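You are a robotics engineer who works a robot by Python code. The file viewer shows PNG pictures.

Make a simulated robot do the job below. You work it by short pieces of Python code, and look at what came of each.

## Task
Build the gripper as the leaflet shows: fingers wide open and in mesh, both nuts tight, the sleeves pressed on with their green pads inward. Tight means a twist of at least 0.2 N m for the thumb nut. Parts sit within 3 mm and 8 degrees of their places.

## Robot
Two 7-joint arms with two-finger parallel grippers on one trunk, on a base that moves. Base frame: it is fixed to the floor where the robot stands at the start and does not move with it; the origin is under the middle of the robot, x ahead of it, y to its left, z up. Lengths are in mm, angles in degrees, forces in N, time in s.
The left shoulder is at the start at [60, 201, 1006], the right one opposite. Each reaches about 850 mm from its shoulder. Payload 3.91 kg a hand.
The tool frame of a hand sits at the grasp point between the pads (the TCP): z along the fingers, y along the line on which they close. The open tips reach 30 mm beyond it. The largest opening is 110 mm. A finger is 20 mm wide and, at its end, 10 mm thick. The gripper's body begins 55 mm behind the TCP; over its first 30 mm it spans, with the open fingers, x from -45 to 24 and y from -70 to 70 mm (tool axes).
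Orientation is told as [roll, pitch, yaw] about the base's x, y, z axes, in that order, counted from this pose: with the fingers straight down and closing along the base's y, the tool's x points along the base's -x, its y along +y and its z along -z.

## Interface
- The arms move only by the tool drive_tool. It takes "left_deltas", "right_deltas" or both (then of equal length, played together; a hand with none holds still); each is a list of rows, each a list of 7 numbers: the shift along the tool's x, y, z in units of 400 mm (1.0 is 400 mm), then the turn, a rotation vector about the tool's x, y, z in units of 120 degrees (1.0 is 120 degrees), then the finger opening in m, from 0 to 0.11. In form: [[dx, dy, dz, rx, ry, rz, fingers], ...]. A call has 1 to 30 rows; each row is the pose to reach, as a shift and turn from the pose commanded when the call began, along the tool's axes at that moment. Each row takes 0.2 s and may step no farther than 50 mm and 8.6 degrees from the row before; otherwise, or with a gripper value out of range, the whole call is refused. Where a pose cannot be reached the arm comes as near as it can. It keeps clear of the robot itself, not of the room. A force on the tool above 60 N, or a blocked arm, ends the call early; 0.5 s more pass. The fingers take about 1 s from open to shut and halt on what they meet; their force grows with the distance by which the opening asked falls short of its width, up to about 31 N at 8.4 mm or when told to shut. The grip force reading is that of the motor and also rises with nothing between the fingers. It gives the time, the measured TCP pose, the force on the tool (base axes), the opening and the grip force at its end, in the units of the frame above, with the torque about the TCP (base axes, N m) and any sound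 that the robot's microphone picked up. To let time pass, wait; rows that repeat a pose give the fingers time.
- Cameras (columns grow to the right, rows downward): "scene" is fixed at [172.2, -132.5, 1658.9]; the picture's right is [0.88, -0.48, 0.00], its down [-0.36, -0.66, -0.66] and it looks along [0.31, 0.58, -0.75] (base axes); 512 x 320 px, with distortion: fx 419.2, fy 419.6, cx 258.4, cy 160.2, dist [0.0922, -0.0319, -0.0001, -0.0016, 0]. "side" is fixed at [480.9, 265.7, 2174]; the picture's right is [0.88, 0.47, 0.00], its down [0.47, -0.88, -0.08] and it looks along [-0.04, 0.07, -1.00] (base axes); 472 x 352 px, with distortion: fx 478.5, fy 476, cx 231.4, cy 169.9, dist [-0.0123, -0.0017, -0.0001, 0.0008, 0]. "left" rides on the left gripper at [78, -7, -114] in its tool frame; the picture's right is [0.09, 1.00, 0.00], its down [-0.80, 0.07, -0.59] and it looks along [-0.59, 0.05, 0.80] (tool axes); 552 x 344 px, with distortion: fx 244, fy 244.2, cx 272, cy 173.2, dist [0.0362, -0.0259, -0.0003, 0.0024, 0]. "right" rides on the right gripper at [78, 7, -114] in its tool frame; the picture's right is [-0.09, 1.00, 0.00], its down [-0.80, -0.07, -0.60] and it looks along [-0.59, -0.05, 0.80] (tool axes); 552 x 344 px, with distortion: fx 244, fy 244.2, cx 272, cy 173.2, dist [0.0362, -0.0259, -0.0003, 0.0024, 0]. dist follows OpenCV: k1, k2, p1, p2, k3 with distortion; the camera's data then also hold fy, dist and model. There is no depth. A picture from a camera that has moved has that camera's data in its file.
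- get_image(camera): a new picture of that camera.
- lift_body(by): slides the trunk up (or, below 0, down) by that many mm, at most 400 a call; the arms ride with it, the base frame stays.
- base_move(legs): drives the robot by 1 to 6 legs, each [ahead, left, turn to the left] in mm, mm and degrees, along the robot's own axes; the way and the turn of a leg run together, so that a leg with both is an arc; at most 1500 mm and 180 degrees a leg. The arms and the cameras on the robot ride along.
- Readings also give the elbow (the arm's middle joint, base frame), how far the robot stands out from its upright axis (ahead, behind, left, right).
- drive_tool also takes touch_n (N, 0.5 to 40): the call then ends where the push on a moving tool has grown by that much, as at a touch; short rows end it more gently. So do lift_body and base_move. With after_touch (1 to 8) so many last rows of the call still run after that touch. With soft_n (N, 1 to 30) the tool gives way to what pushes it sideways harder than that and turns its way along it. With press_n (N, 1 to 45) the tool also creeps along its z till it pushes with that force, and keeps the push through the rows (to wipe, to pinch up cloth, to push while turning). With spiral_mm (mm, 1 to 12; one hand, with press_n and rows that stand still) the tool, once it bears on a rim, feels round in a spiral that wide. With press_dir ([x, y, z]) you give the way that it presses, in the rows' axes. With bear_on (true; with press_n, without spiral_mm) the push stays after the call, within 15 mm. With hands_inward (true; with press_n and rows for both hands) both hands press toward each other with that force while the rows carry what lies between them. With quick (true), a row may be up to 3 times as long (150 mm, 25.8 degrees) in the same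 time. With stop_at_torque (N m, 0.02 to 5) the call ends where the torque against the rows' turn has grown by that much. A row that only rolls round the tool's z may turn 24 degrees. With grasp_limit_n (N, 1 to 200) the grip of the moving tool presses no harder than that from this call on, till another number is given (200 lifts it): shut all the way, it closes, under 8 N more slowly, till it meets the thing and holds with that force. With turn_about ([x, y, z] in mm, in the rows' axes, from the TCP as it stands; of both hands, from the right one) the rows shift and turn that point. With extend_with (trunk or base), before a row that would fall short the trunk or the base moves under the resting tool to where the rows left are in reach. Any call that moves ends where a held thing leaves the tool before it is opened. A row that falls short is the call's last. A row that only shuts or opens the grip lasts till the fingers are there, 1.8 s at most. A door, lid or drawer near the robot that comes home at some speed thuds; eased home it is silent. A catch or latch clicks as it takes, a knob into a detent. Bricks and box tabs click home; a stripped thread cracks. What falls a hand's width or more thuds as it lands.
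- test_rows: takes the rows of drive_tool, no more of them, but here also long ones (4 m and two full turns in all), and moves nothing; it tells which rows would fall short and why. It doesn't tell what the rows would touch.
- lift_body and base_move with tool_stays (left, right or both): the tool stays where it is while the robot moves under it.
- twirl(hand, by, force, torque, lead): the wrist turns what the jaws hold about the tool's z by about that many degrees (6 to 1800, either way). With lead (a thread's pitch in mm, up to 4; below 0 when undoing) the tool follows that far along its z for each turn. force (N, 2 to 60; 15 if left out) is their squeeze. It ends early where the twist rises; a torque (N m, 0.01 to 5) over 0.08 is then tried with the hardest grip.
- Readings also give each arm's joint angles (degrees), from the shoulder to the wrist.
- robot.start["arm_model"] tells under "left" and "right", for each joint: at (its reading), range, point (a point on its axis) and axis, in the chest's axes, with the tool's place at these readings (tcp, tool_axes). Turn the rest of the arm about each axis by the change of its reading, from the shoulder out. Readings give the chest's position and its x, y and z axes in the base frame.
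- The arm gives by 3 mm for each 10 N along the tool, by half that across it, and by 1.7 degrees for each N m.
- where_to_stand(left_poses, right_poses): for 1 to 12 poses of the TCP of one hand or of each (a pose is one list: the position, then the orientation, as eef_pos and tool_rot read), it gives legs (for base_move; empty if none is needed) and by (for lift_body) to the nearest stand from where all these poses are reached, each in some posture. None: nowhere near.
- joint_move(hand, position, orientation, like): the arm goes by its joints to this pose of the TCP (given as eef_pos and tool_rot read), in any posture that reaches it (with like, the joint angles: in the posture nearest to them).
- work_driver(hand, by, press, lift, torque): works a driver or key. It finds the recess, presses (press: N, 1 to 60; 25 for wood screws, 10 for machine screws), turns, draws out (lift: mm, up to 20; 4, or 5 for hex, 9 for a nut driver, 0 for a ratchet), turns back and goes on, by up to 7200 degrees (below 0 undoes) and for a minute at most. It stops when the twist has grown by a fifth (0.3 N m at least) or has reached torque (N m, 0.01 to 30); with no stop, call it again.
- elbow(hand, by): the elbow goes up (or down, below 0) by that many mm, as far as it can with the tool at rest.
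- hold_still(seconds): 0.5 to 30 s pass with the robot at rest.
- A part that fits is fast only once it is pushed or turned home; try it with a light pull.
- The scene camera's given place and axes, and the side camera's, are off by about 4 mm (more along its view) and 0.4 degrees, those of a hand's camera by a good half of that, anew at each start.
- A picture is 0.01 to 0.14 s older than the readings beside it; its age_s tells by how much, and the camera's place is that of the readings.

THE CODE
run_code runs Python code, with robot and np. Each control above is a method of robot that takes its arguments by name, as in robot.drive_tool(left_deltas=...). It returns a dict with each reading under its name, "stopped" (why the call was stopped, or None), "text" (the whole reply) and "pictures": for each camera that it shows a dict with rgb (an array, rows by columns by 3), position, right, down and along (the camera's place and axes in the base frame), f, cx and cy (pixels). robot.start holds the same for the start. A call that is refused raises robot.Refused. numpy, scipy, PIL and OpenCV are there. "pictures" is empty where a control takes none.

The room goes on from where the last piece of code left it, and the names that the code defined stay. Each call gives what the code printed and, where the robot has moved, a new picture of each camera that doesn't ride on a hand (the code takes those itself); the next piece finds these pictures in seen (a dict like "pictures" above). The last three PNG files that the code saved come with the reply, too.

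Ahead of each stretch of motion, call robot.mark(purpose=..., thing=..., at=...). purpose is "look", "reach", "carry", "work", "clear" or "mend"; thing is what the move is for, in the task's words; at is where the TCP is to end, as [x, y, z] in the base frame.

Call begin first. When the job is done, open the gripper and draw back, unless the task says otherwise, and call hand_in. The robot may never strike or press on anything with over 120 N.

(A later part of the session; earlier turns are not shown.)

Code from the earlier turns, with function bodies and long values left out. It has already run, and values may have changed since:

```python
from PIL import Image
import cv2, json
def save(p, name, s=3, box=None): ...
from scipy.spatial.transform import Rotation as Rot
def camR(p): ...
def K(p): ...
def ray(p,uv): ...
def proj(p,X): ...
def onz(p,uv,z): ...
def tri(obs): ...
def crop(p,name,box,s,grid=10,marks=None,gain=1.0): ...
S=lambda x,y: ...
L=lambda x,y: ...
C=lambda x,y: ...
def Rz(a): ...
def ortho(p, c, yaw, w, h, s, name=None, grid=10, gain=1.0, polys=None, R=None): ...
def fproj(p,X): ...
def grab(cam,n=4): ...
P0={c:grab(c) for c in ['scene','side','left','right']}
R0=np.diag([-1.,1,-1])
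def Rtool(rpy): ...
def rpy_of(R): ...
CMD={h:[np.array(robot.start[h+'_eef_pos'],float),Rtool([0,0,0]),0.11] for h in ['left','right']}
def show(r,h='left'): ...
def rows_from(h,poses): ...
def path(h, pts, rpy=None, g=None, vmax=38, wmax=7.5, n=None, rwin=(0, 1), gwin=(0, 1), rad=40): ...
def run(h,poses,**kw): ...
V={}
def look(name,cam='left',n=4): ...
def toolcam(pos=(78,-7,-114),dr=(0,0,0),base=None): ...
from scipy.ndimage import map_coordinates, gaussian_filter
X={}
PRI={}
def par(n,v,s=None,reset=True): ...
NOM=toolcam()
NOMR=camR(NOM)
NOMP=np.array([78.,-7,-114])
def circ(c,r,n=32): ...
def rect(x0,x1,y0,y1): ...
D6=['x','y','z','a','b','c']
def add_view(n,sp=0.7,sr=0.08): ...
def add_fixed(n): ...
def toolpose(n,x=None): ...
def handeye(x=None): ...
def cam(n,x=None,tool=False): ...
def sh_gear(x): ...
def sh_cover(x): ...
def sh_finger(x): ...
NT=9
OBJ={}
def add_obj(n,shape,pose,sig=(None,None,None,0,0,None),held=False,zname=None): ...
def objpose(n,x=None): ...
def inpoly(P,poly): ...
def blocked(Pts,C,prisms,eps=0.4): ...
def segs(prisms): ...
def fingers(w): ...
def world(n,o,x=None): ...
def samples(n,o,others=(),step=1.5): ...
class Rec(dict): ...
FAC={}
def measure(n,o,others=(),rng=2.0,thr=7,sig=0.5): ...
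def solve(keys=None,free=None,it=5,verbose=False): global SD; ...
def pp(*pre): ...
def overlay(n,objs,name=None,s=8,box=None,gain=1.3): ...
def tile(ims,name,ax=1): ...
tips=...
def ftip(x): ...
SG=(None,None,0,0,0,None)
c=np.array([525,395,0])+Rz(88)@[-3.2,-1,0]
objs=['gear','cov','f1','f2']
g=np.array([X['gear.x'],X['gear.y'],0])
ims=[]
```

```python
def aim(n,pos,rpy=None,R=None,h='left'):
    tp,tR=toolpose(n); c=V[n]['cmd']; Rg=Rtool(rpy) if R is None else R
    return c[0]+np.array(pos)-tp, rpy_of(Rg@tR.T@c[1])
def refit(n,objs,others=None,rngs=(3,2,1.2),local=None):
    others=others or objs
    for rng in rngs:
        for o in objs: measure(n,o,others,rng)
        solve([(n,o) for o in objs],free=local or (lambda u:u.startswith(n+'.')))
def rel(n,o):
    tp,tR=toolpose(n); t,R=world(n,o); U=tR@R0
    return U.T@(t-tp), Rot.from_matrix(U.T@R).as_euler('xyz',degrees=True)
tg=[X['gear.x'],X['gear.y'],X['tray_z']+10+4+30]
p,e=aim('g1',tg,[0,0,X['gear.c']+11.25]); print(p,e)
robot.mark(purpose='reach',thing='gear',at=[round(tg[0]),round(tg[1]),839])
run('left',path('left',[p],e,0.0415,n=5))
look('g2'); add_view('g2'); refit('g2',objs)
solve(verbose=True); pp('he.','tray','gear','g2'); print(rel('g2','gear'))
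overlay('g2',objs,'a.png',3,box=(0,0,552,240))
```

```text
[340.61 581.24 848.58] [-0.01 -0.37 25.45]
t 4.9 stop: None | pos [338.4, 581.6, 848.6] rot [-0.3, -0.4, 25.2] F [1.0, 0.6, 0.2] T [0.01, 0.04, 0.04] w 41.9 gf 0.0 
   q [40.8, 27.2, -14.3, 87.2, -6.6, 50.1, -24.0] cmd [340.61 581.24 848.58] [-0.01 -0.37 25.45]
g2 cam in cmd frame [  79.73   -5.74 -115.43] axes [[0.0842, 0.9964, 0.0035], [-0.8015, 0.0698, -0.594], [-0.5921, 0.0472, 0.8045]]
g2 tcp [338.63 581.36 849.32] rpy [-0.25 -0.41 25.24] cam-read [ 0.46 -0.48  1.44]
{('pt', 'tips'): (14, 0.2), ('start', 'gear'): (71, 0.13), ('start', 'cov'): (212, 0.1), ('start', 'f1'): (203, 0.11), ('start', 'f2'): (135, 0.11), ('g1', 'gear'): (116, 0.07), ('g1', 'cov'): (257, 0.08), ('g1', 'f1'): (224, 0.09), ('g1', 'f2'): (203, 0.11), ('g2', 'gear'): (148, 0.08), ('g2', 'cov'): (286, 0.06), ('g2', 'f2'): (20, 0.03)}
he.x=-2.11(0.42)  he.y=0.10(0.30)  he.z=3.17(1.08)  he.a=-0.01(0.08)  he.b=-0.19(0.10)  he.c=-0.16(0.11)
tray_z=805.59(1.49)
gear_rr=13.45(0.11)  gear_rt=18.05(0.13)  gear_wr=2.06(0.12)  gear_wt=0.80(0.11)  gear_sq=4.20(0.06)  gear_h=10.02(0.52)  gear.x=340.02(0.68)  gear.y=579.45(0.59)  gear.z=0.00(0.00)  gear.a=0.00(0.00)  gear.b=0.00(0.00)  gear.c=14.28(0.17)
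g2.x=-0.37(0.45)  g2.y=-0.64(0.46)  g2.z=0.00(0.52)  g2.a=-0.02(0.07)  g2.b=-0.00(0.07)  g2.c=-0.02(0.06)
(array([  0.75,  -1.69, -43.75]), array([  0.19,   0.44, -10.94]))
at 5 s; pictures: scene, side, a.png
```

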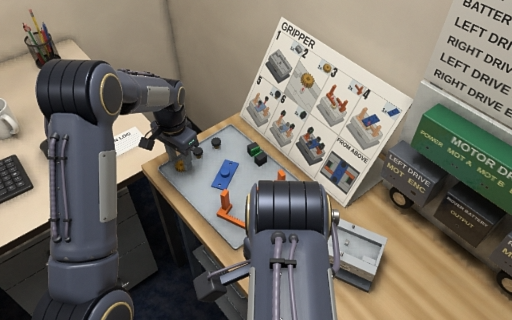

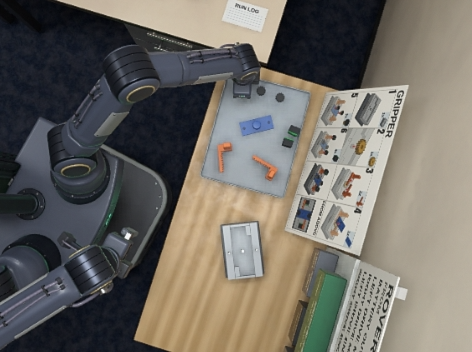

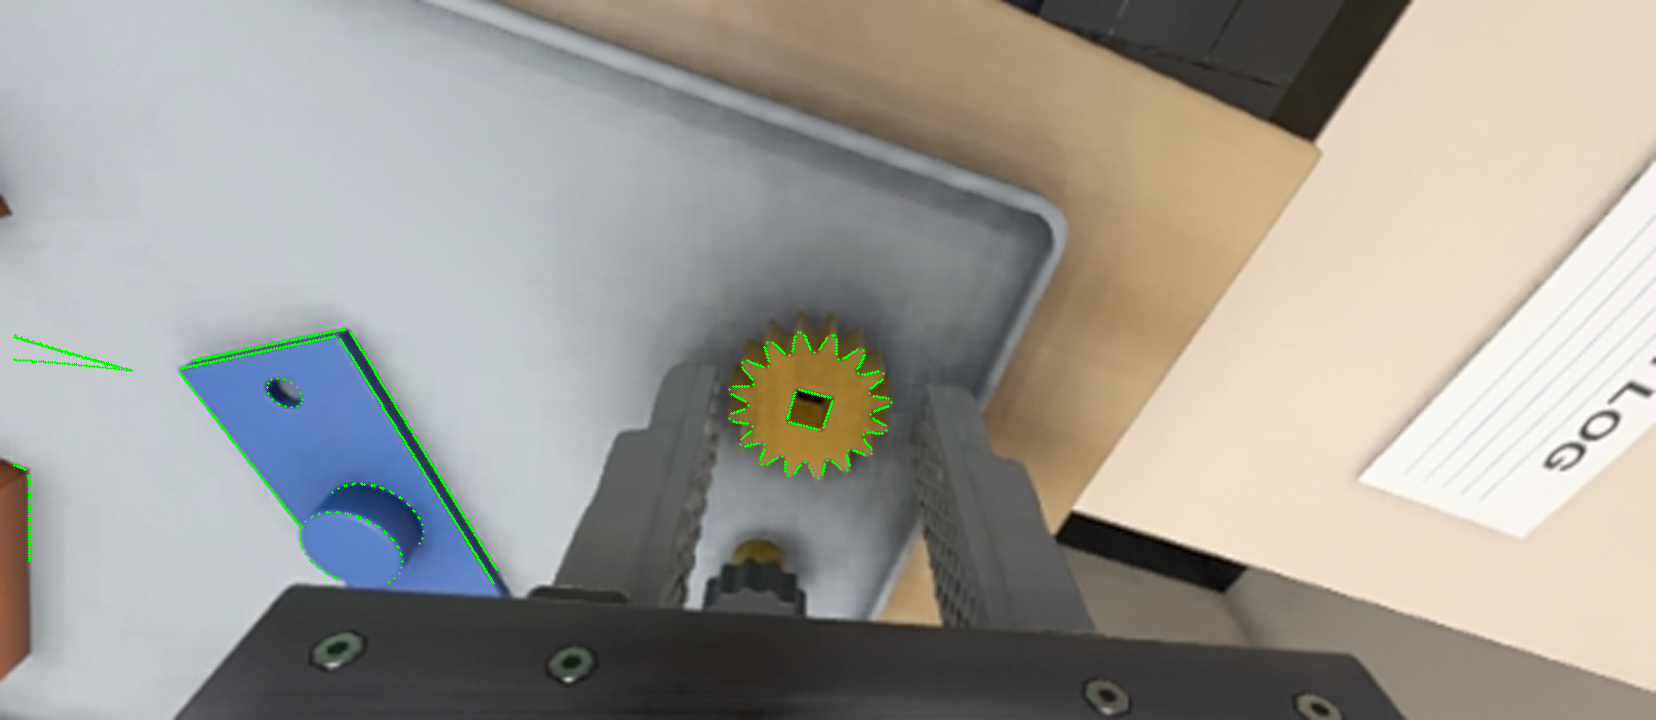

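```python
def fproj(p,Xw):
    Xc=(np.atleast_2d(Xw)-p['position'])@camR(p).T
    z=np.maximum(Xc[:,2],1e-3); x=Xc[:,0]/z;y=Xc[:,1]/z;r2=np.minimum(x*x+y*y,2.2)
    k1,k2,p1,p2,k3=p['dist']; f=1+k1*r2+k2*r2*r2+k3*r2**3
    xd=x*f+2*p1*x*y+p2*(r2+2*np.minimum(x*x,2.2)); yd=y*f+p1*(r2+2*np.minimum(y*y,2.2))+2*p2*x*y
    return np.stack([p['f']*xd+p['cx'],p['fy']*yd+p['cy']],-1)
refit('g2',objs,rngs=(1.2,))
tg=[X['gear.x'],X['gear.y'],X['tray_z']+32.5]
p,e=aim('g2',tg,[0,0,X['gear.c']+11.25]); print(p,e)
ps=path('left',[p],e,n=3)
r=run('left',ps,touch_n=8)
if not r['stopped']:
    r=run('left',[(CMD['left'][0],CMD['left'][1],0.024)])
look('g3'); add_view('g3'); refit('g3',['cov'],objs)
add_obj('hgear',sh_gear,[0,0,-32.5,0,0,-11.25],(3,3,1.5,1,1,5),held=True)
for rng in (3,2,1.2):
    measure('g3','hgear',[],rng); solve([('g3','hgear')],free=lambda u:u.startswith('hgear'))
pp('hgear','g3'); print(rel('g3','gear'))
overlay('g3',['hgear'],'a.png',10,box=(220,90,330,190))
```

```text
[342.38 579.98 837.34] [ 0.26  0.03 25.76]
t 6.0 stop: None | pos [339.5, 579.9, 837.2] rot [0.1, 0.0, 25.7] F [-0.2, -0.5, -0.5] T [-0.02, -0.03, 0.0] w 41.9 gf 0.0 
   q [40.4, 28.6, -14.7, 87.4, -6.9, 48.9, -22.8] cmd [342.38 579.98 837.34] [ 0.26  0.03 25.76]
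t 6.7 stop: None | pos [339.6, 581.1, 839.4] rot [0.1, 0.1, 25.7] F [1.2, -0.5, 1.0] T [0.06, -0.04, 0.02] w 34.4 gf 30.7 
   q [40.4, 28.6, -14.7, 87.3, -6.9, 49.0, -22.8] cmd [342.38 579.98 837.34] [ 0.26  0.03 25.76]
g3 cam in cmd frame [  80.93   -6.29 -114.05] axes [[0.0878, 0.9961, 0.0028], [-0.8011, 0.0723, -0.5942], [-0.5921, 0.0499, 0.8043]]
g3 tcp [339.62 580.13 838.43] rpy [ 0.1   0.04 25.75] cam-read [ 0.05 -1.95 -1.95]
hgear.x=-0.25(0.40)  hgear.y=0.08(0.11)  hgear.z=-33.01(0.62)  hgear.a=-0.23(0.55)  hgear.b=-0.05(0.53)  hgear.c=-11.48(0.20)
g3.x=0.40(0.00)  g3.y=-1.09(0.00)  g3.z=0.71(0.00)  g3.a=-0.00(0.00)  g3.b=-0.02(0.00)  g3.c=-0.01(0.00)
(array([  0.19,   0.32, -33.55]), array([ -0.09,  -0.04, -11.45]))
at 7 s; pictures: scene, side, a.png
```

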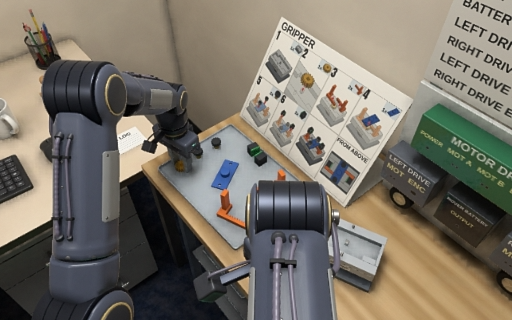

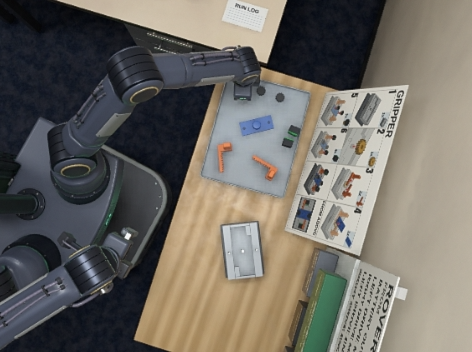

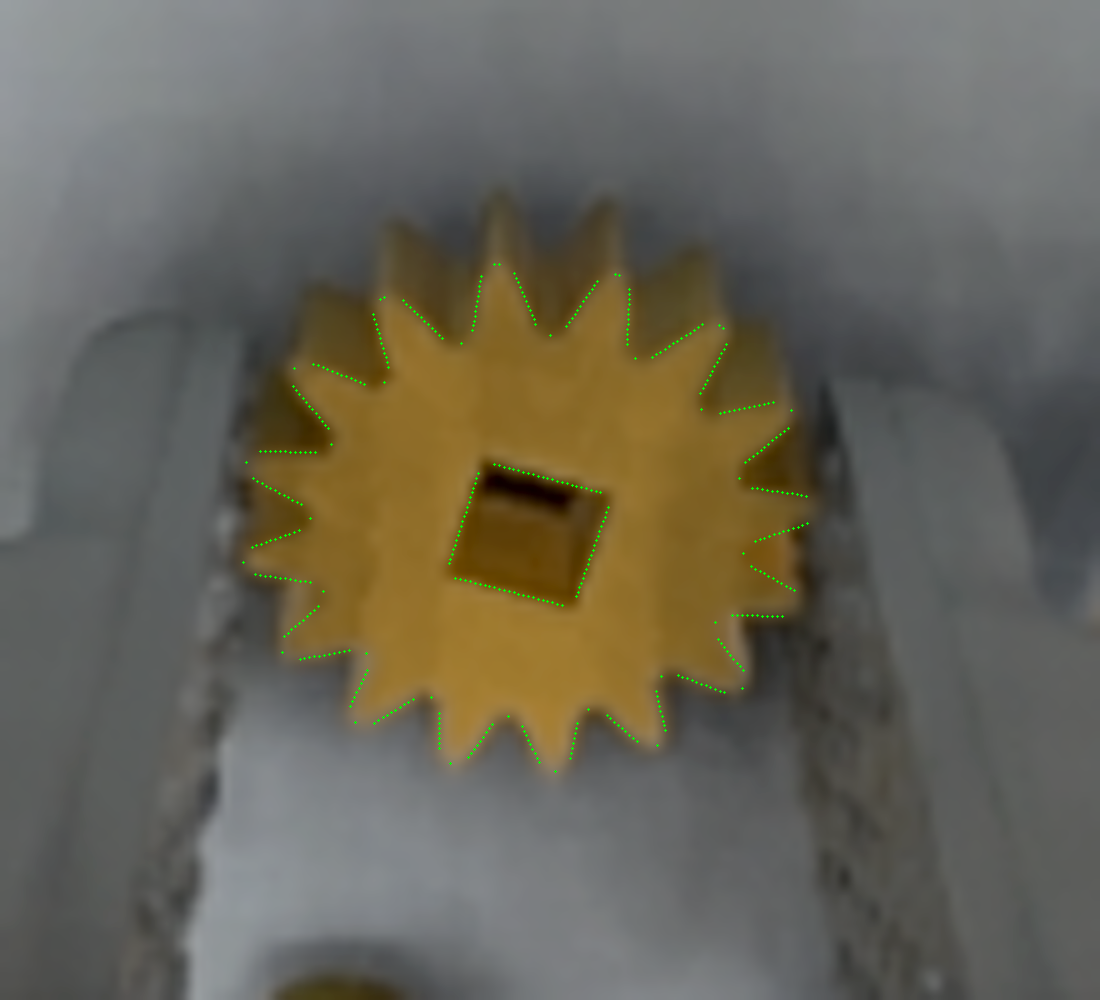

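```python
def tie(n,h,zname='tray_z',dz=0):
    def f(x):
        t,R=world(n,h,x); return np.array([(t[2]-x[zname]-dz)/0.15,np.degrees(R[2,0])/0.3,np.degrees(R[2,1])/0.3])
    FAC[('pt','tie'+h)]=f
tie('g3','hgear')
robot.mark(purpose='carry',thing='gear',at=[559,173,895])
c=CMD['left'][0]
ps=path('left',[c+[0,0,75],(450,380,975),(561,173,975)],[0,0,46.5],vmax=45,rwin=(0.15,1),rad=60)
print(len(ps)); r=run('left',ps)
look('g4'); add_view('g4'); save(V['g4'],'a.png',2.5)
ortho(cam('g4'),(559,173,870),35,170,120,8,'b.png',10,gain=1.0)
```

```text
16
t 10.8 stop: None | pos [560.8, 172.1, 976.8] rot [-0.1, 0.0, 46.5] F [0.5, -0.2, 0.0] T [0.01, 0.02, 0.01] w 34.4 gf 30.9 
   q [-14.5, 39.0, -7.4, 71.3, -15.9, 73.3, 60.1] cmd [561. 173. 975.] [ 0.   0.  46.5]
g4 cam in cmd frame [  81.67   -7.06 -114.8 ] axes [[0.0868, 0.9962, 0.0007], [-0.801, 0.0702, -0.5946], [-0.5924, 0.051, 0.8041]]
g4 tcp [559.74 171.22 976.35] rpy [-0.07 -0.04 46.49] cam-read [-2.11 -1.76 -0.9 ]
at 11 s; pictures: scene, side, a.png, b.png
```

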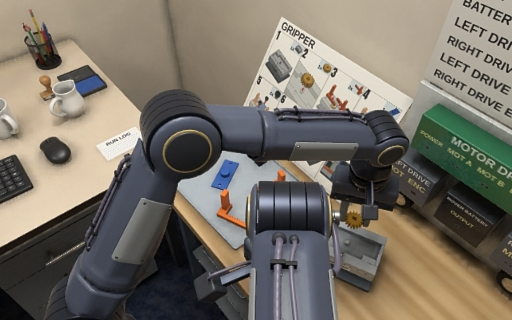

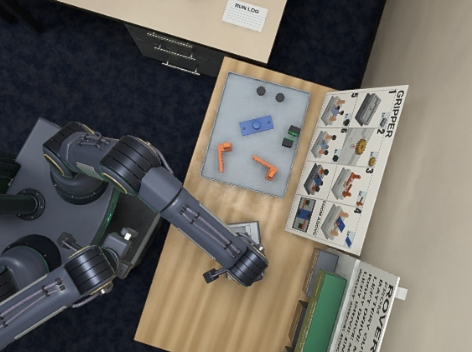

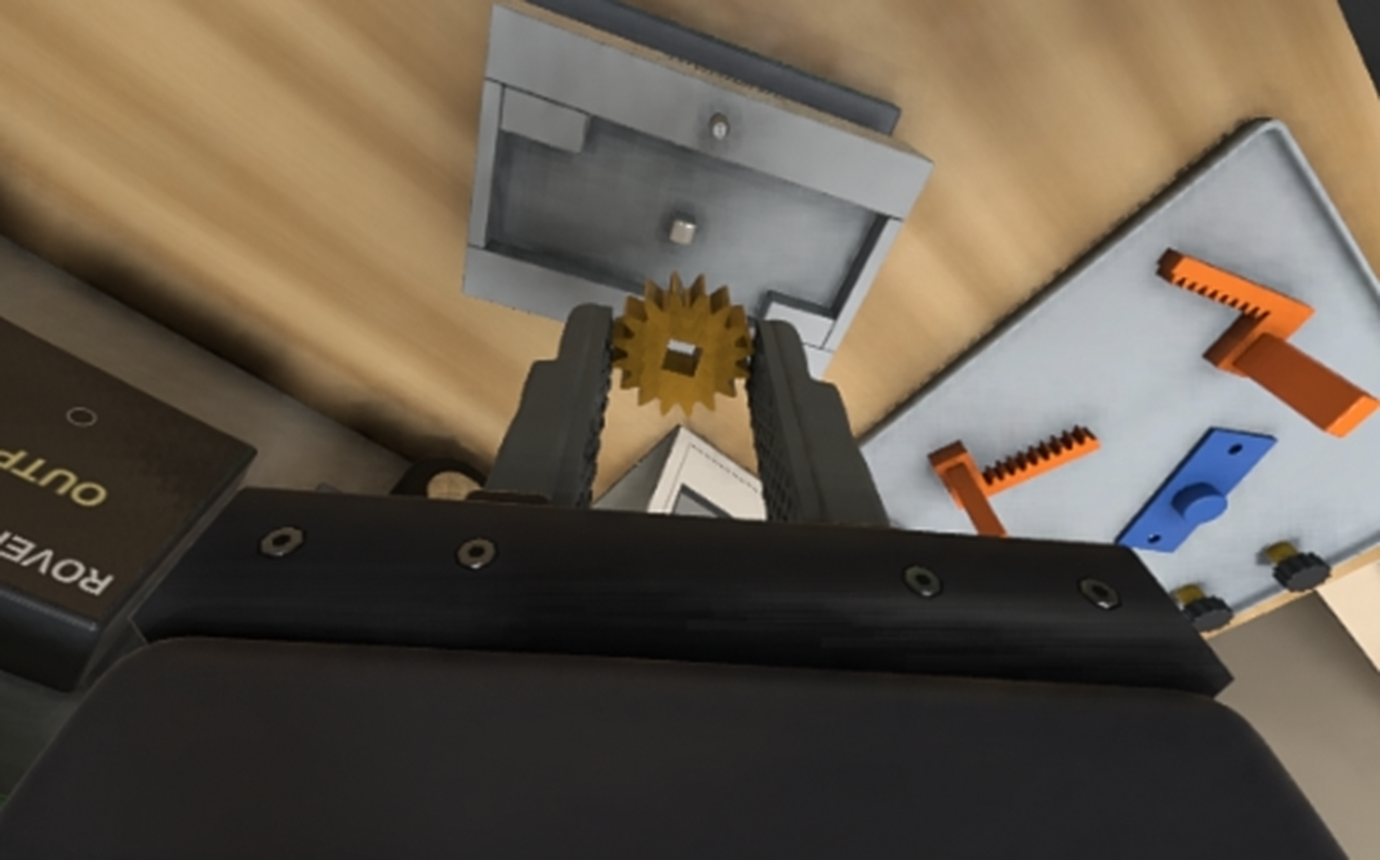

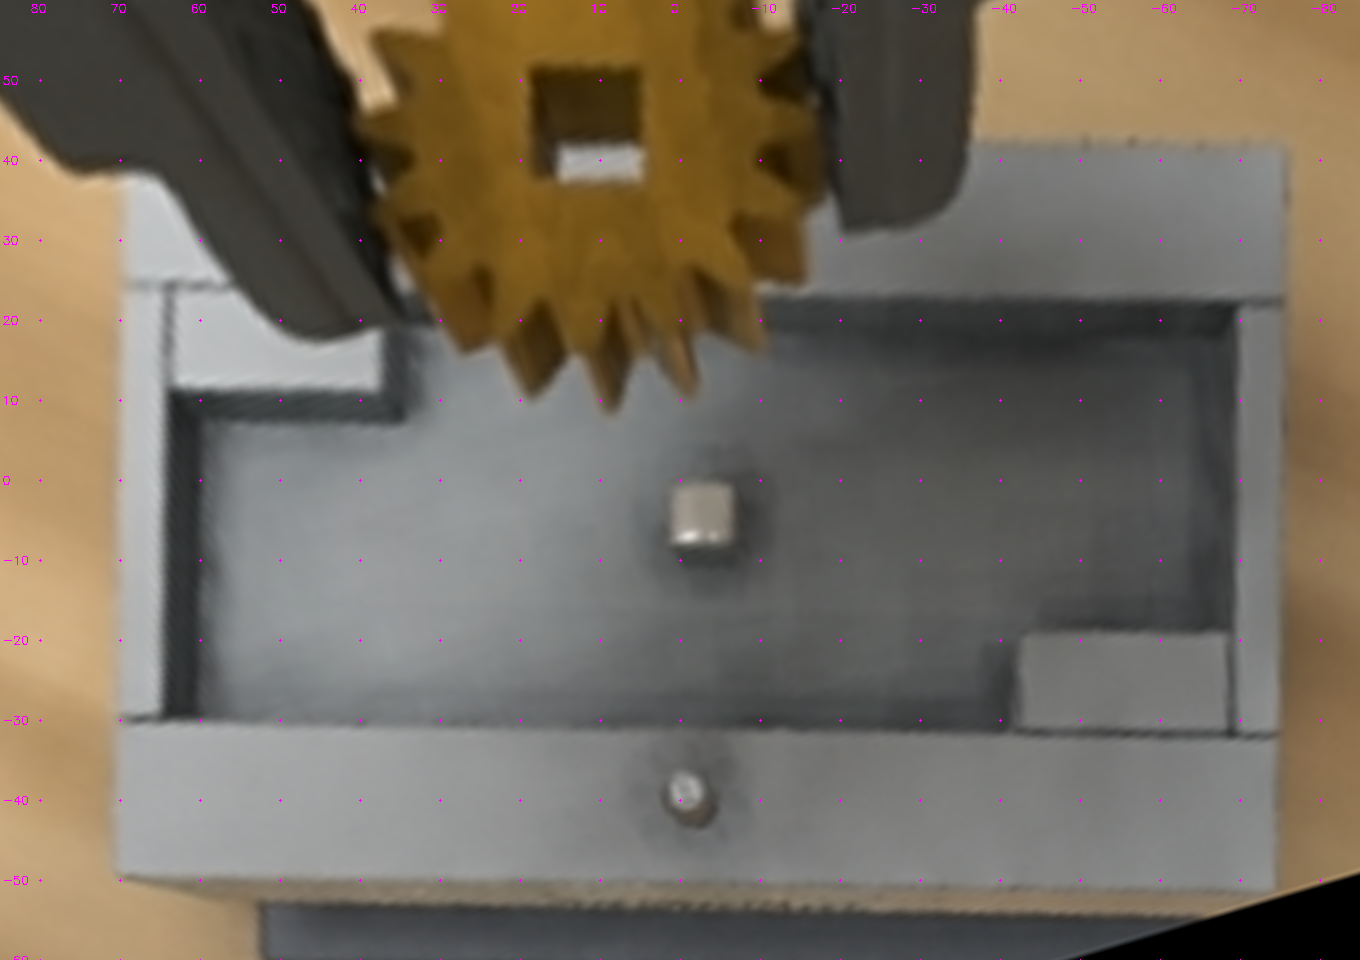

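```python
def sh_house(x):
    a,b,c,d,D=x['hou_X'],x['hou_Y'],x['hou_x'],x['hou_y'],x['hou_d']; bx,by=x['hou_bx'],x['hou_by']
    pk=np.array([(-c,d),(-c,-by),(-bx,-by),(-bx,-d),(c,-d),(c,by),(bx,by),(bx,d)],float)
    return [(rect(-a,a,-b,b),-x['hou_H'],0,'tb'),(pk,-D,0,'tb'),
      (rect(-a,a,-b,b)*0.999,-x['hou_H'],-D-.01,'o'),(rect(c+.01,a-.01,-b+.01,b-.01),-D-.1,0,'o'),(rect(-a+.01,-c-.01,-b+.01,b-.01),-D-.1,0,'o'),(rect(-c,c,d+.01,b-.01),-D-.1,0,'o'),(rect(-c,c,-b+.01,-d-.01),-D-.1,0,'o'),
      (rect(bx+.01,c,by+.01,d),-D-.1,0,'o'),(rect(-c,-bx-.01,-d,-by-.01),-D-.1,0,'o'),
      (circ((x['stud_x'],0),x['stud_r'],10),0,x['stud_h'],'tbo'),(circ((-x['stud_x'],0),x['stud_r'],10),0,x['stud_h'],'tbo')]
def sh_shaft(x):
    s=x['sha_s']; return [(rect(-s,s,-s,s),-x['hou_d'],x['sha_z'],'tbo')]
for k,v,s in [('hou_X',46.6,1),('hou_Y',72.7,2),('hou_x',26.8,1),('hou_y',66.7,2),('hou_d',12,2),('hou_bx',14.2,1),('hou_by',40,2),('hou_H',25,5),('stud_r',3,.5),('stud_h',11,3),('sha_s',3.8,.4),('sha_z',-2,2)]: par(k,v,s)
c=np.array([559,173,870])+Rz(35)@[-4,-2.7,0]
add_obj('hou',sh_house,[c[0],c[1],870,0,0,34.3],(None,None,None,0,0,None))
add_obj('sha',sh_shaft,[0,0,0,0,0,0],(0,0,0,0,0,None)); OBJ['sha']['parent']='hou'
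for rng in (2,1.2):
    measure('g4','hgear',[],rng); solve([('g4','hgear')],free=lambda u:u.startswith('hgear'))
pp('hgear')
refit('g4',['cov','f1','f2'])
ho=['hou','sha','hgear']
for rng in (3,2,1.2):
    for o in ['hou','sha']: measure('g4',o,ho,rng,thr=5)
    solve([('g4','hou'),('g4','sha')],free=lambda u:u.startswith(('hou','sha','stud_r','stud_h')) and u!='hou.z')
for f in ['scene','side']:
    V[f+'0']=P0[f]; V[f+'0']['hand']=False; V[f+'0']['fx']=f
    for k in D6: par(f+'.'+k,0,4 if k in 'xyz' else .4)
V['scene0']['skip']=[(243,178,340,320),(195,125,225,178)]
# seed the fixed cameras from a few points
def wp(o,q,x=None): t,R=objpose(o,x); return t+R@np.array(q,float)
seed={'side0':[('gear',(0,0,10),S(343,165)),('cov',(36.7,0,3.7),S(503,373)),('cov',(-36.7,0,3.7),S(354,410)),('f1',(0,0,68.7),S(254,514)),('f2',(0,0,68.7),S(519,683)),('hou',(0,0,-2),S(346,1146))],
 'scene0':[('gear',(0,0,10),C(545,494)),('cov',(36.7,0,3.7),C(692,490)),('cov',(-36.7,0,3.7),C(658,555)),('f1',(0,0,68.7),C(673,577)),('f2',(0,0,68.7),C(845,517)),('hou',(0,0,-2),C(1042,724))]}
for n in seed:
    FAC[('pt',n)]=lambda x,n=n:np.concatenate([fproj(cam(n,x),wp(o,q,x))[0]-uv for o,q,uv in seed[n]])/0.5
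    solve([('pt',n)],free=lambda u:u.startswith(('scene','side'))); print(FAC[('pt',n)](X)*.5); del FAC[('pt',n)]
for rng in (1.5,1.2,1.0):
    for n in seed:
        for o in ['cov','f1','f2','hou']: measure(n,o,objs+['hou'],rng,sig=1.0)
    for o in ['hou','sha']: measure('g4',o,ho,rng,thr=5)
    measure('start','hou',[],rng+.5)
    solve()
solve(verbose=True); pp('he.','tray','hou','sha','stud','hgear','g4','scene','side','gear')
overlay('g4',ho,'a.png',7); tile([overlay('scene0',['hou'],None,9),overlay('side0',['hou'],None,9)],'b.png'); overlay('start',['hou'],'c.png',8)
```

```text
hgear.x=-0.19(0.40)  hgear.y=0.07(0.11)  hgear.z=-33.32(0.61)  hgear.a=-0.50(0.55)  hgear.b=0.16(0.52)  hgear.c=-11.54(0.22)
[ 0.19  0.19 -0.07  0.38  0.04  0.26 -0.72 -0.78  0.35 -0.01  0.15 -0.02]
[-0.01 -0.16 -0.22  0.44  0.27 -0.3   0.08  0.06  0.12  0.13 -0.16 -0.05]
{('pt', 'tips'): (14, 0.19), ('start', 'gear'): (71, 0.14), ('start', 'cov'): (212, 0.1), ('start', 'f1'): (203, 0.11), ('start', 'f2'): (135, 0.1), ('g1', 'gear'): (116, 0.08), ('g1', 'cov'): (257, 0.08), ('g1', 'f1'): (224, 0.11), ('g1', 'f2'): (203, 0.12), ('g2', 'gear'): (152, 0.08), ('g2', 'cov'): (284, 0.06), ('g2', 'f2'): (20, 0.05), ('g3', 'cov'): (279, 0.05), ('g3', 'hgear'): (157, 0.09), ('pt', 'tiehgear'): (3, 0.06), ('g4', 'hgear'): (154, 0.1), ('g4', 'cov'): (191, 0.12), ('g4', 'f1'): (306, 0.16), ('g4', 'f2'): (171, 0.1), ('g4', 'hou'): (712, 0.15), ('g4', 'sha'): (24, 0.15), ('side0', 'cov'): (87, 0.11), ('side0', 'f1'): (67, 0.07), ('side0', 'f2'): (79, 0.09), ('side0', 'hou'): (287, 0.12), ('scene0', 'cov'): (75, 0.1), ('scene0', 'f1'): (109, 0.07), ('scene0', 'f2'): (13, 0.06), ('scene0', 'hou'): (202, 0.07), ('start', 'hou'): (32, 0.11)}
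he.x=-2.06(0.36)  he.y=-0.02(0.21)  he.z=2.66(0.85)  he.a=-0.04(0.05)  he.b=-0.19(0.06)  he.c=-0.20(0.08)
tray_z=805.27(0.95)
hou_X=46.57(0.11)  hou_Y=72.62(0.15)  hou_x=27.38(0.07)  hou_y=67.11(0.15)  hou_d=11.83(0.23)  hou_bx=14.57(0.08)  hou_by=40.27(0.15)  hou_H=32.51(0.57)  hou.x=556.99(0.65)  hou.y=168.84(0.55)  hou.z=870.86(0.98)  hou.a=0.00(0.00)  hou.b=0.00(0.00)  hou.c=34.34(0.08)
sha_s=3.63(0.11)  sha_z=-0.96(0.50)  sha.x=0.00(0.00)  sha.y=0.00(0.00)  sha.z=0.00(0.00)  sha.a=0.00(0.00)  sha.b=0.00(0.00)  sha.c=2.81(4.41)
stud_x=36.98(0.11)  stud_r=2.26(0.14)  stud_h=11.72(1.05)
hgear.x=0.14(0.47)  hgear.y=0.13(0.12)  hgear.z=-33.40(0.89)  hgear.a=-0.16(0.25)  hgear.b=-0.04(0.24)  hgear.c=-11.42(0.15)
g4.x=-0.35(0.56)  g4.y=0.15(0.57)  g4.z=0.62(0.43)  g4.a=-0.02(0.06)  g4.b=-0.05(0.06)  g4.c=0.05(0.05)
scene.x=2.00(2.97)  scene.y=-3.45(2.50)  scene.z=-1.43(2.38)  scene.a=-0.52(0.15)  scene.b=0.06(0.18)  scene.c=-0.20(0.12)
side.x=0.43(3.58)  side.y=-2.89(3.52)  side.z=-0.04(2.22)  side.a=-0.16(0.15)  side.b=0.23(0.16)  side.c=0.11(0.11)
gear_rr=13.50(0.08)  gear_rt=18.11(0.09)  gear_wr=2.03(0.07)  gear_wt=0.78(0.07)  gear_sq=4.26(0.04)  gear_h=10.09(0.49)  gear.x=340.07(0.50)  gear.y=579.96(0.45)  gear.z=0.00(0.00)  gear.a=0.00(0.00)  gear.b=0.00(0.00)  gear.c=14.30(0.15)
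at 11 s; pictures: a.png, b.png, c.png
```

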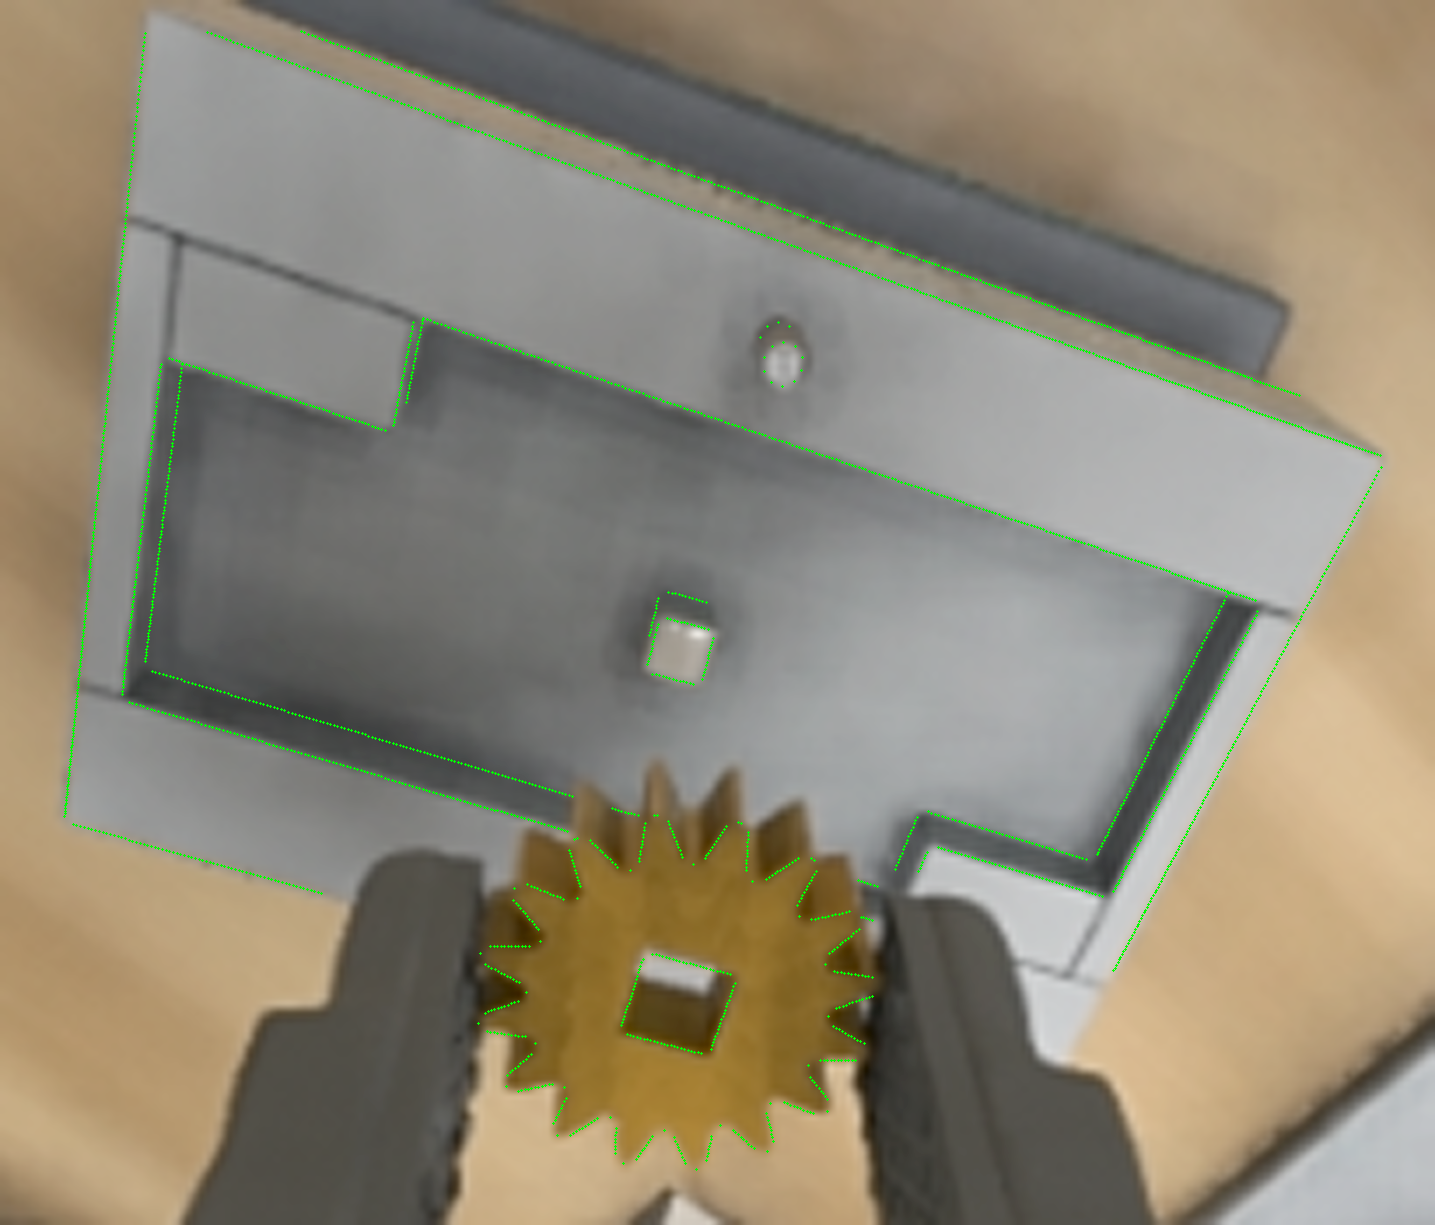

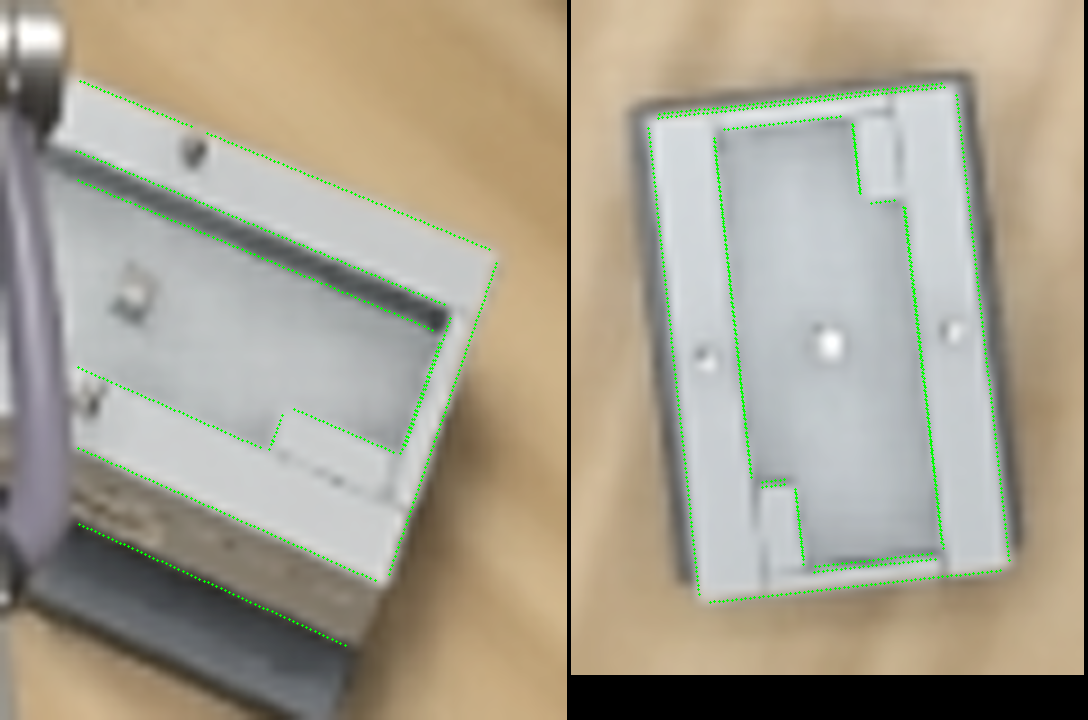

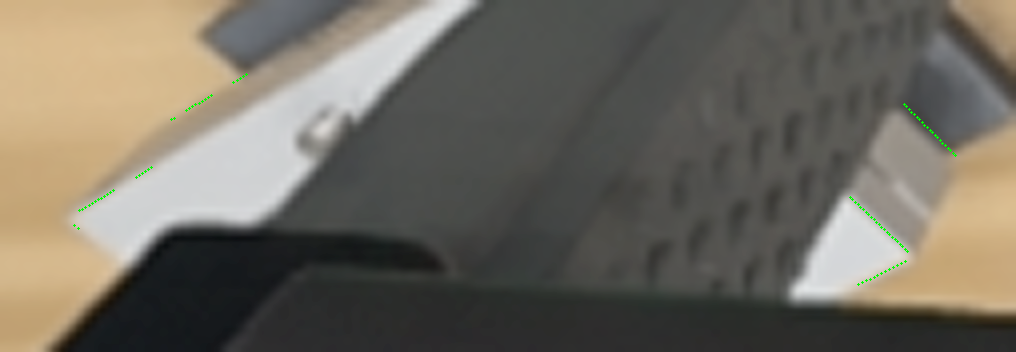

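```python
def tool_for(h,t,R):
    th,Rh=objpose(h); tR=R@Rh.T; return np.array(t)-tR@th,tR
def inh(n,h,par_='hou'):
    t,R=world(n,h); tp,Rp=objpose(par_); return Rp.T@(t-tp), Rot.from_matrix(Rp.T@R).as_euler('xyz',degrees=True)
def goal(n,h,loc,yaw=0,tilt=(0,0)):
    tp,Rp=objpose('hou'); p,R=tool_for(h,tp+Rp@np.array(loc,float),Rp@Rot.from_euler('xyz',[tilt[0],tilt[1],yaw],degrees=True).as_matrix()); return aim(n,p,R=R)
p,e=goal('g4','hgear',(0,0,4),0.5); print(p,e)
run('left',path('left',[p],e,n=6))
look('g5'); add_view('g5'); refit('g5',['hou'],ho); measure('g5','hgear',[],1.2)
solve(); refit('g5',['hou'],ho,rngs=(1.2,)); solve(); pp('he.','hou.','hgear','g5'); print(inh('g5','hgear'))
overlay('g5',ho,'a.png',5)
```

```text
[558.67 170.22 906.28] [ 0.28  0.07 46.22]
t 12.6 stop: None | pos [557.6, 169.5, 905.6] rot [0.7, 0.3, 46.5] F [0.5, 0.2, -0.4] T [-0.01, -0.02, -0.05] w 34.4 gf 30.9 
   q [-11.8, 43.4, -6.7, 77.3, -17.4, 63.4, 61.7] cmd [558.67 170.22 906.28] [ 0.28  0.07 46.22]
g5 cam in cmd frame [  81.25   -5.88 -113.25] axes [[0.0923, 0.9957, -0.0028], [-0.8013, 0.0726, -0.5938], [-0.591, 0.0571, 0.8046]]
g5 tcp [556.33 169.32 905.59] rpy [ 0.58  0.18 46.51] cam-read [-2.55 -0.36 -0.03]
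he.x=-2.13(0.35)  he.y=0.02(0.20)  he.z=2.62(0.85)  he.a=-0.03(0.05)  he.b=-0.16(0.05)  he.c=-0.20(0.07)
hou.x=556.98(0.52)  hou.y=168.81(0.46)  hou.z=870.82(0.94)  hou.a=0.00(0.00)  hou.b=0.00(0.00)  hou.c=34.28(0.07)
hgear.x=0.12(0.46)  hgear.y=0.12(0.11)  hgear.z=-33.39(0.88)  hgear.a=-0.23(0.24)  hgear.b=-0.05(0.23)  hgear.c=-11.42(0.13)
g5.x=-0.03(0.44)  g5.y=0.04(0.44)  g5.z=0.40(0.36)  g5.a=-0.06(0.06)  g5.b=-0.00(0.06)  g5.c=0.04(0.05)
(array([-0.35,  1.26,  1.78]), array([0.25, 0.27, 0.85]))
at 13 s; pictures: scene, side, a.png
```

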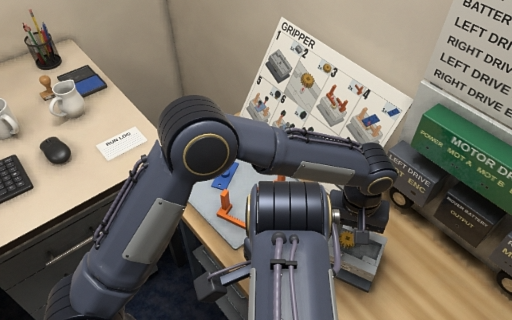

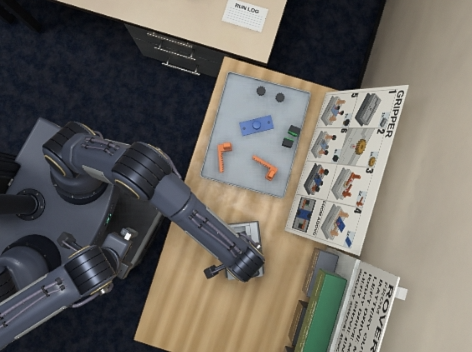

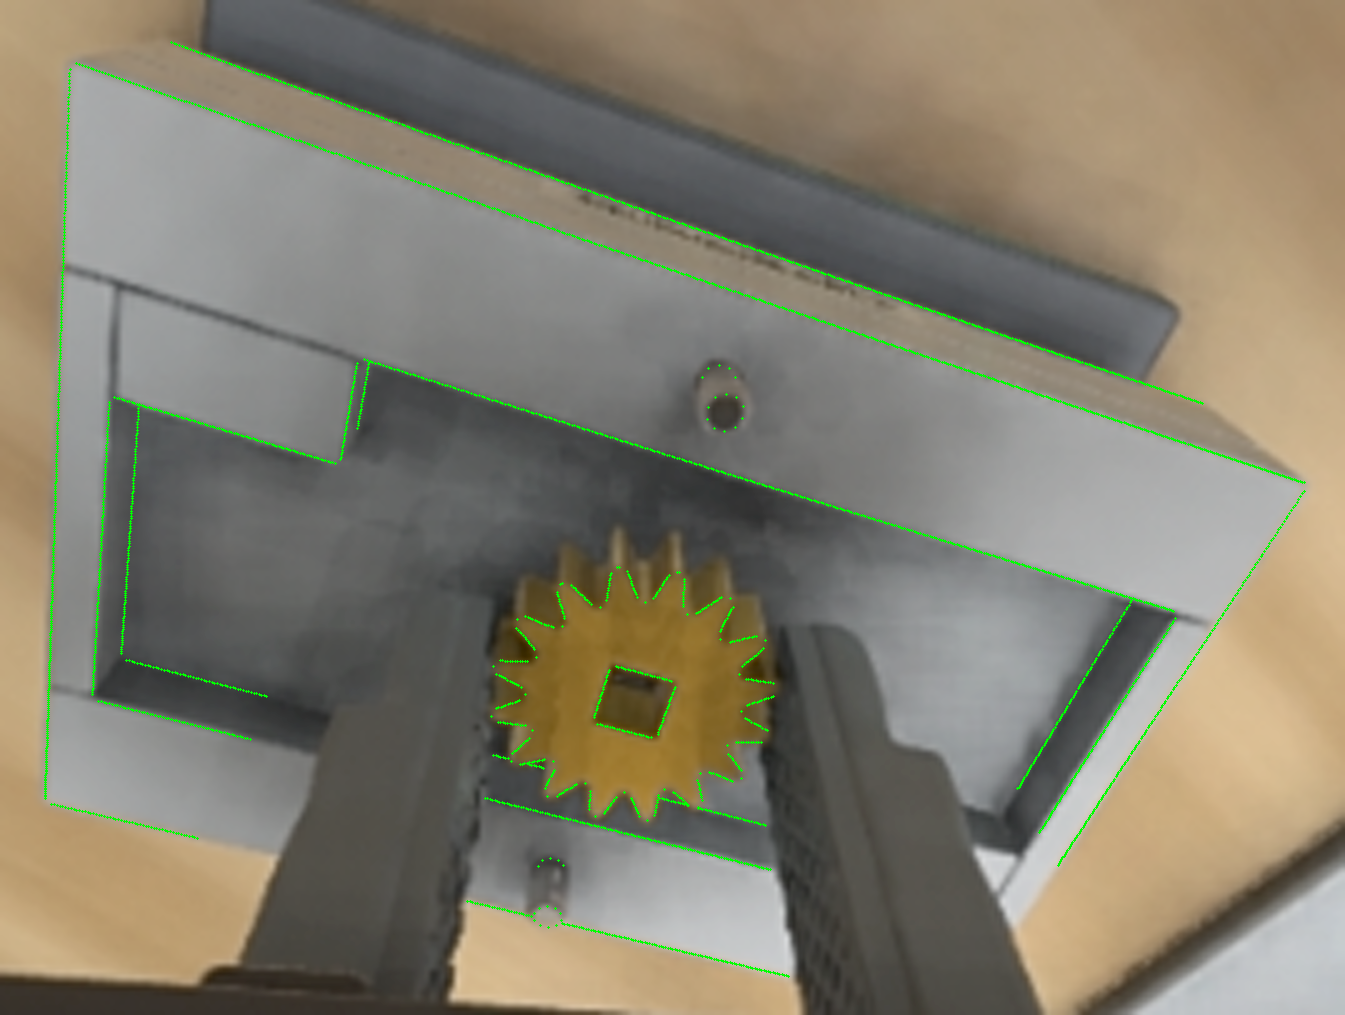

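```python
p1,e=goal('g5','hgear',(0,0,1.0),0.3); R=Rtool(e); g=CMD['left'][2]
ps=[(p1,R,g),(p1-[0,0,0.5],R,g)]+[(p1-[0,0,d],R,g) for d in (2,4,7,10,12,13.5,14.5)]
robot.mark(purpose='carry',thing='gear',at=[557,169,892])
r=run('left',ps,touch_n=6); print(r['text'][:400])
look('g6'); add_view('g6'); refit('g6',['hou'],ho); print(inh('g6','hgear'))
overlay('g6',ho,'a.png',5)
```

```text
t 14.4 stop: stopped in row 7 (left hand): the force on the tool changed by as much as was asked; the commanded pose now lies on the row's line, as far along as the tool got | pos [557.9, 168.4, 902.3] rot [0.2, 0.1, 46.0] F [0.1, 0.5, -0.4] T [0.0, -0.01, 0.01] w 34.4 gf 30.9 
   q [-11.6, 43.9, -6.6, 77.0, -17.4, 62.8, 61.1] cmd [557.9 168.4 902.3] [ 0.2  0.1 46. ]
t: 14.4
left_eef_pos: [557.9, 168.4, 902.3]
left_tool_rot: [0.2, 0.1, 46.0]
left_wrist_force: [0.1, 0.5, -0.4]
left_torque: [0.0, -0.01, 0.01]
left_gripper_width: 34.4
left_finger_force: 30.9
left_joint angles: [-11.6, 43.9, -6.6, 77.0, -17.4, 62.8, 61.1]
left_elbow: [289.9, 239.7, 1252.1]
right_eef_pos: [306.6, 45.2, 1111.2]
right_tool_rot: [-0.1, 0.0, -0.1]
right_wrist_force: [0.3, -0.2, 0.4]
ri
g6 cam in cmd frame [  78.27   -7.15 -114.09] axes [[0.0886, 0.9961, 0.0025], [-0.8, 0.0727, -0.5955], [-0.5934, 0.0508, 0.8033]]
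g6 tcp [558.01 168.31 902.44] rpy [ 0.14  0.02 46.04] cam-read [ 0.23 -0.18  0.28]
(array([ 1.71, -1.03, -1.37]), array([-0.11,  0.04,  0.33]))
at 14 s; pictures: scene, side, a.png
```

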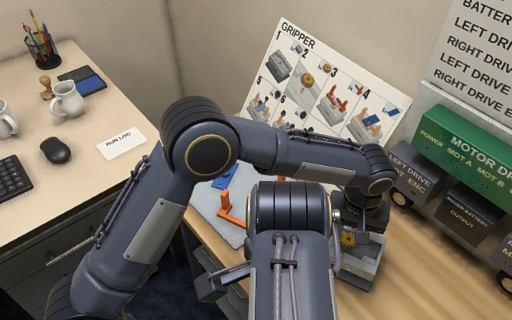

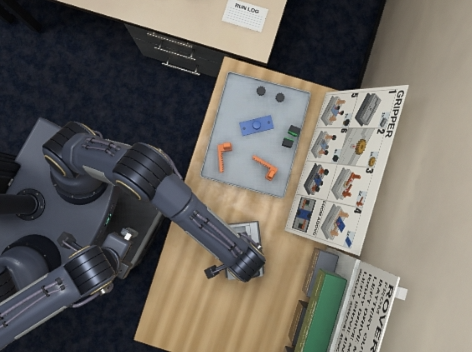

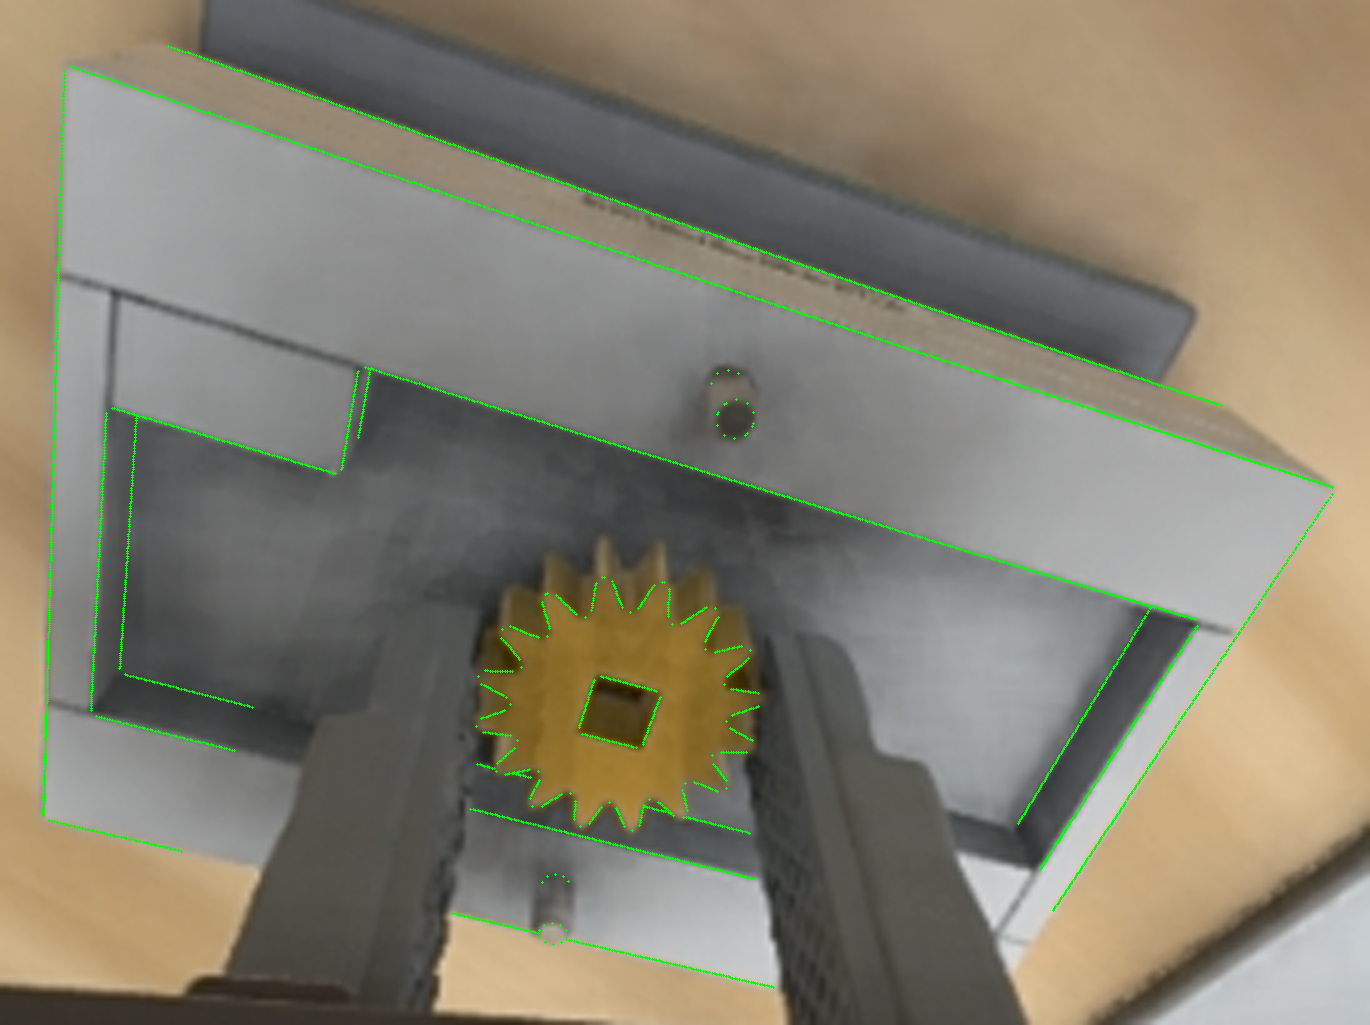

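```python
pp('g6'); print(toolpose('g5')[0],V['g5']['cmd'][0],toolpose('g6')[0],p1)
p1,e=goal('g6','hgear',(0,0,-0.5),0.3); R=Rtool(e); print(p1-CMD['left'][0],e)
R=CMD['left'][1]
r=run('left',[(p1,R,g),(p1,R,g)])
look('g7'); add_view('g7'); refit('g7',['hou'],ho); print(inh('g7','hgear'),toolpose('g7')[0])
```

```text
g6.x=1.04(0.05)  g6.y=0.41(0.05)  g6.z=0.40(0.05)  g6.a=-0.03(0.05)  g6.b=0.03(0.05)  g6.c=-0.01(0.02)
[556.3  169.36 905.99] [558.67 170.22 906.28] [559.05 168.72 902.84] [559.45 169.41 905.51]
[-1.98 -0.18  0.87] [ 0.3   0.04 45.97]
t 15.2 stop: None | pos [555.7, 169.6, 902.7] rot [0.1, 0.1, 46.0] F [0.1, 0.5, -0.6] T [-0.04, 0.01, -0.01] w 34.4 gf 30.9 
   q [-11.7, 43.4, -6.6, 77.7, -17.4, 62.6, 61.3] cmd [555.92 168.22 903.17] [ 0.2  0.1 46. ]
g7 cam in cmd frame [  79.29   -6.99 -114.72] axes [[0.0876, 0.9962, 0.0014], [-0.8004, 0.0712, -0.5953], [-0.5931, 0.051, 0.8035]]
g7 tcp [555.49 168.51 903.38] rpy [ 0.12  0.04 46.01] cam-read [-0.43 -2.19  1.35]
(array([-0.7 , -0.33, -0.58]), array([-0.16,  0.11,  0.35])) [556.69 167.99 903.62]
at 15 s; pictures: scene, side
```

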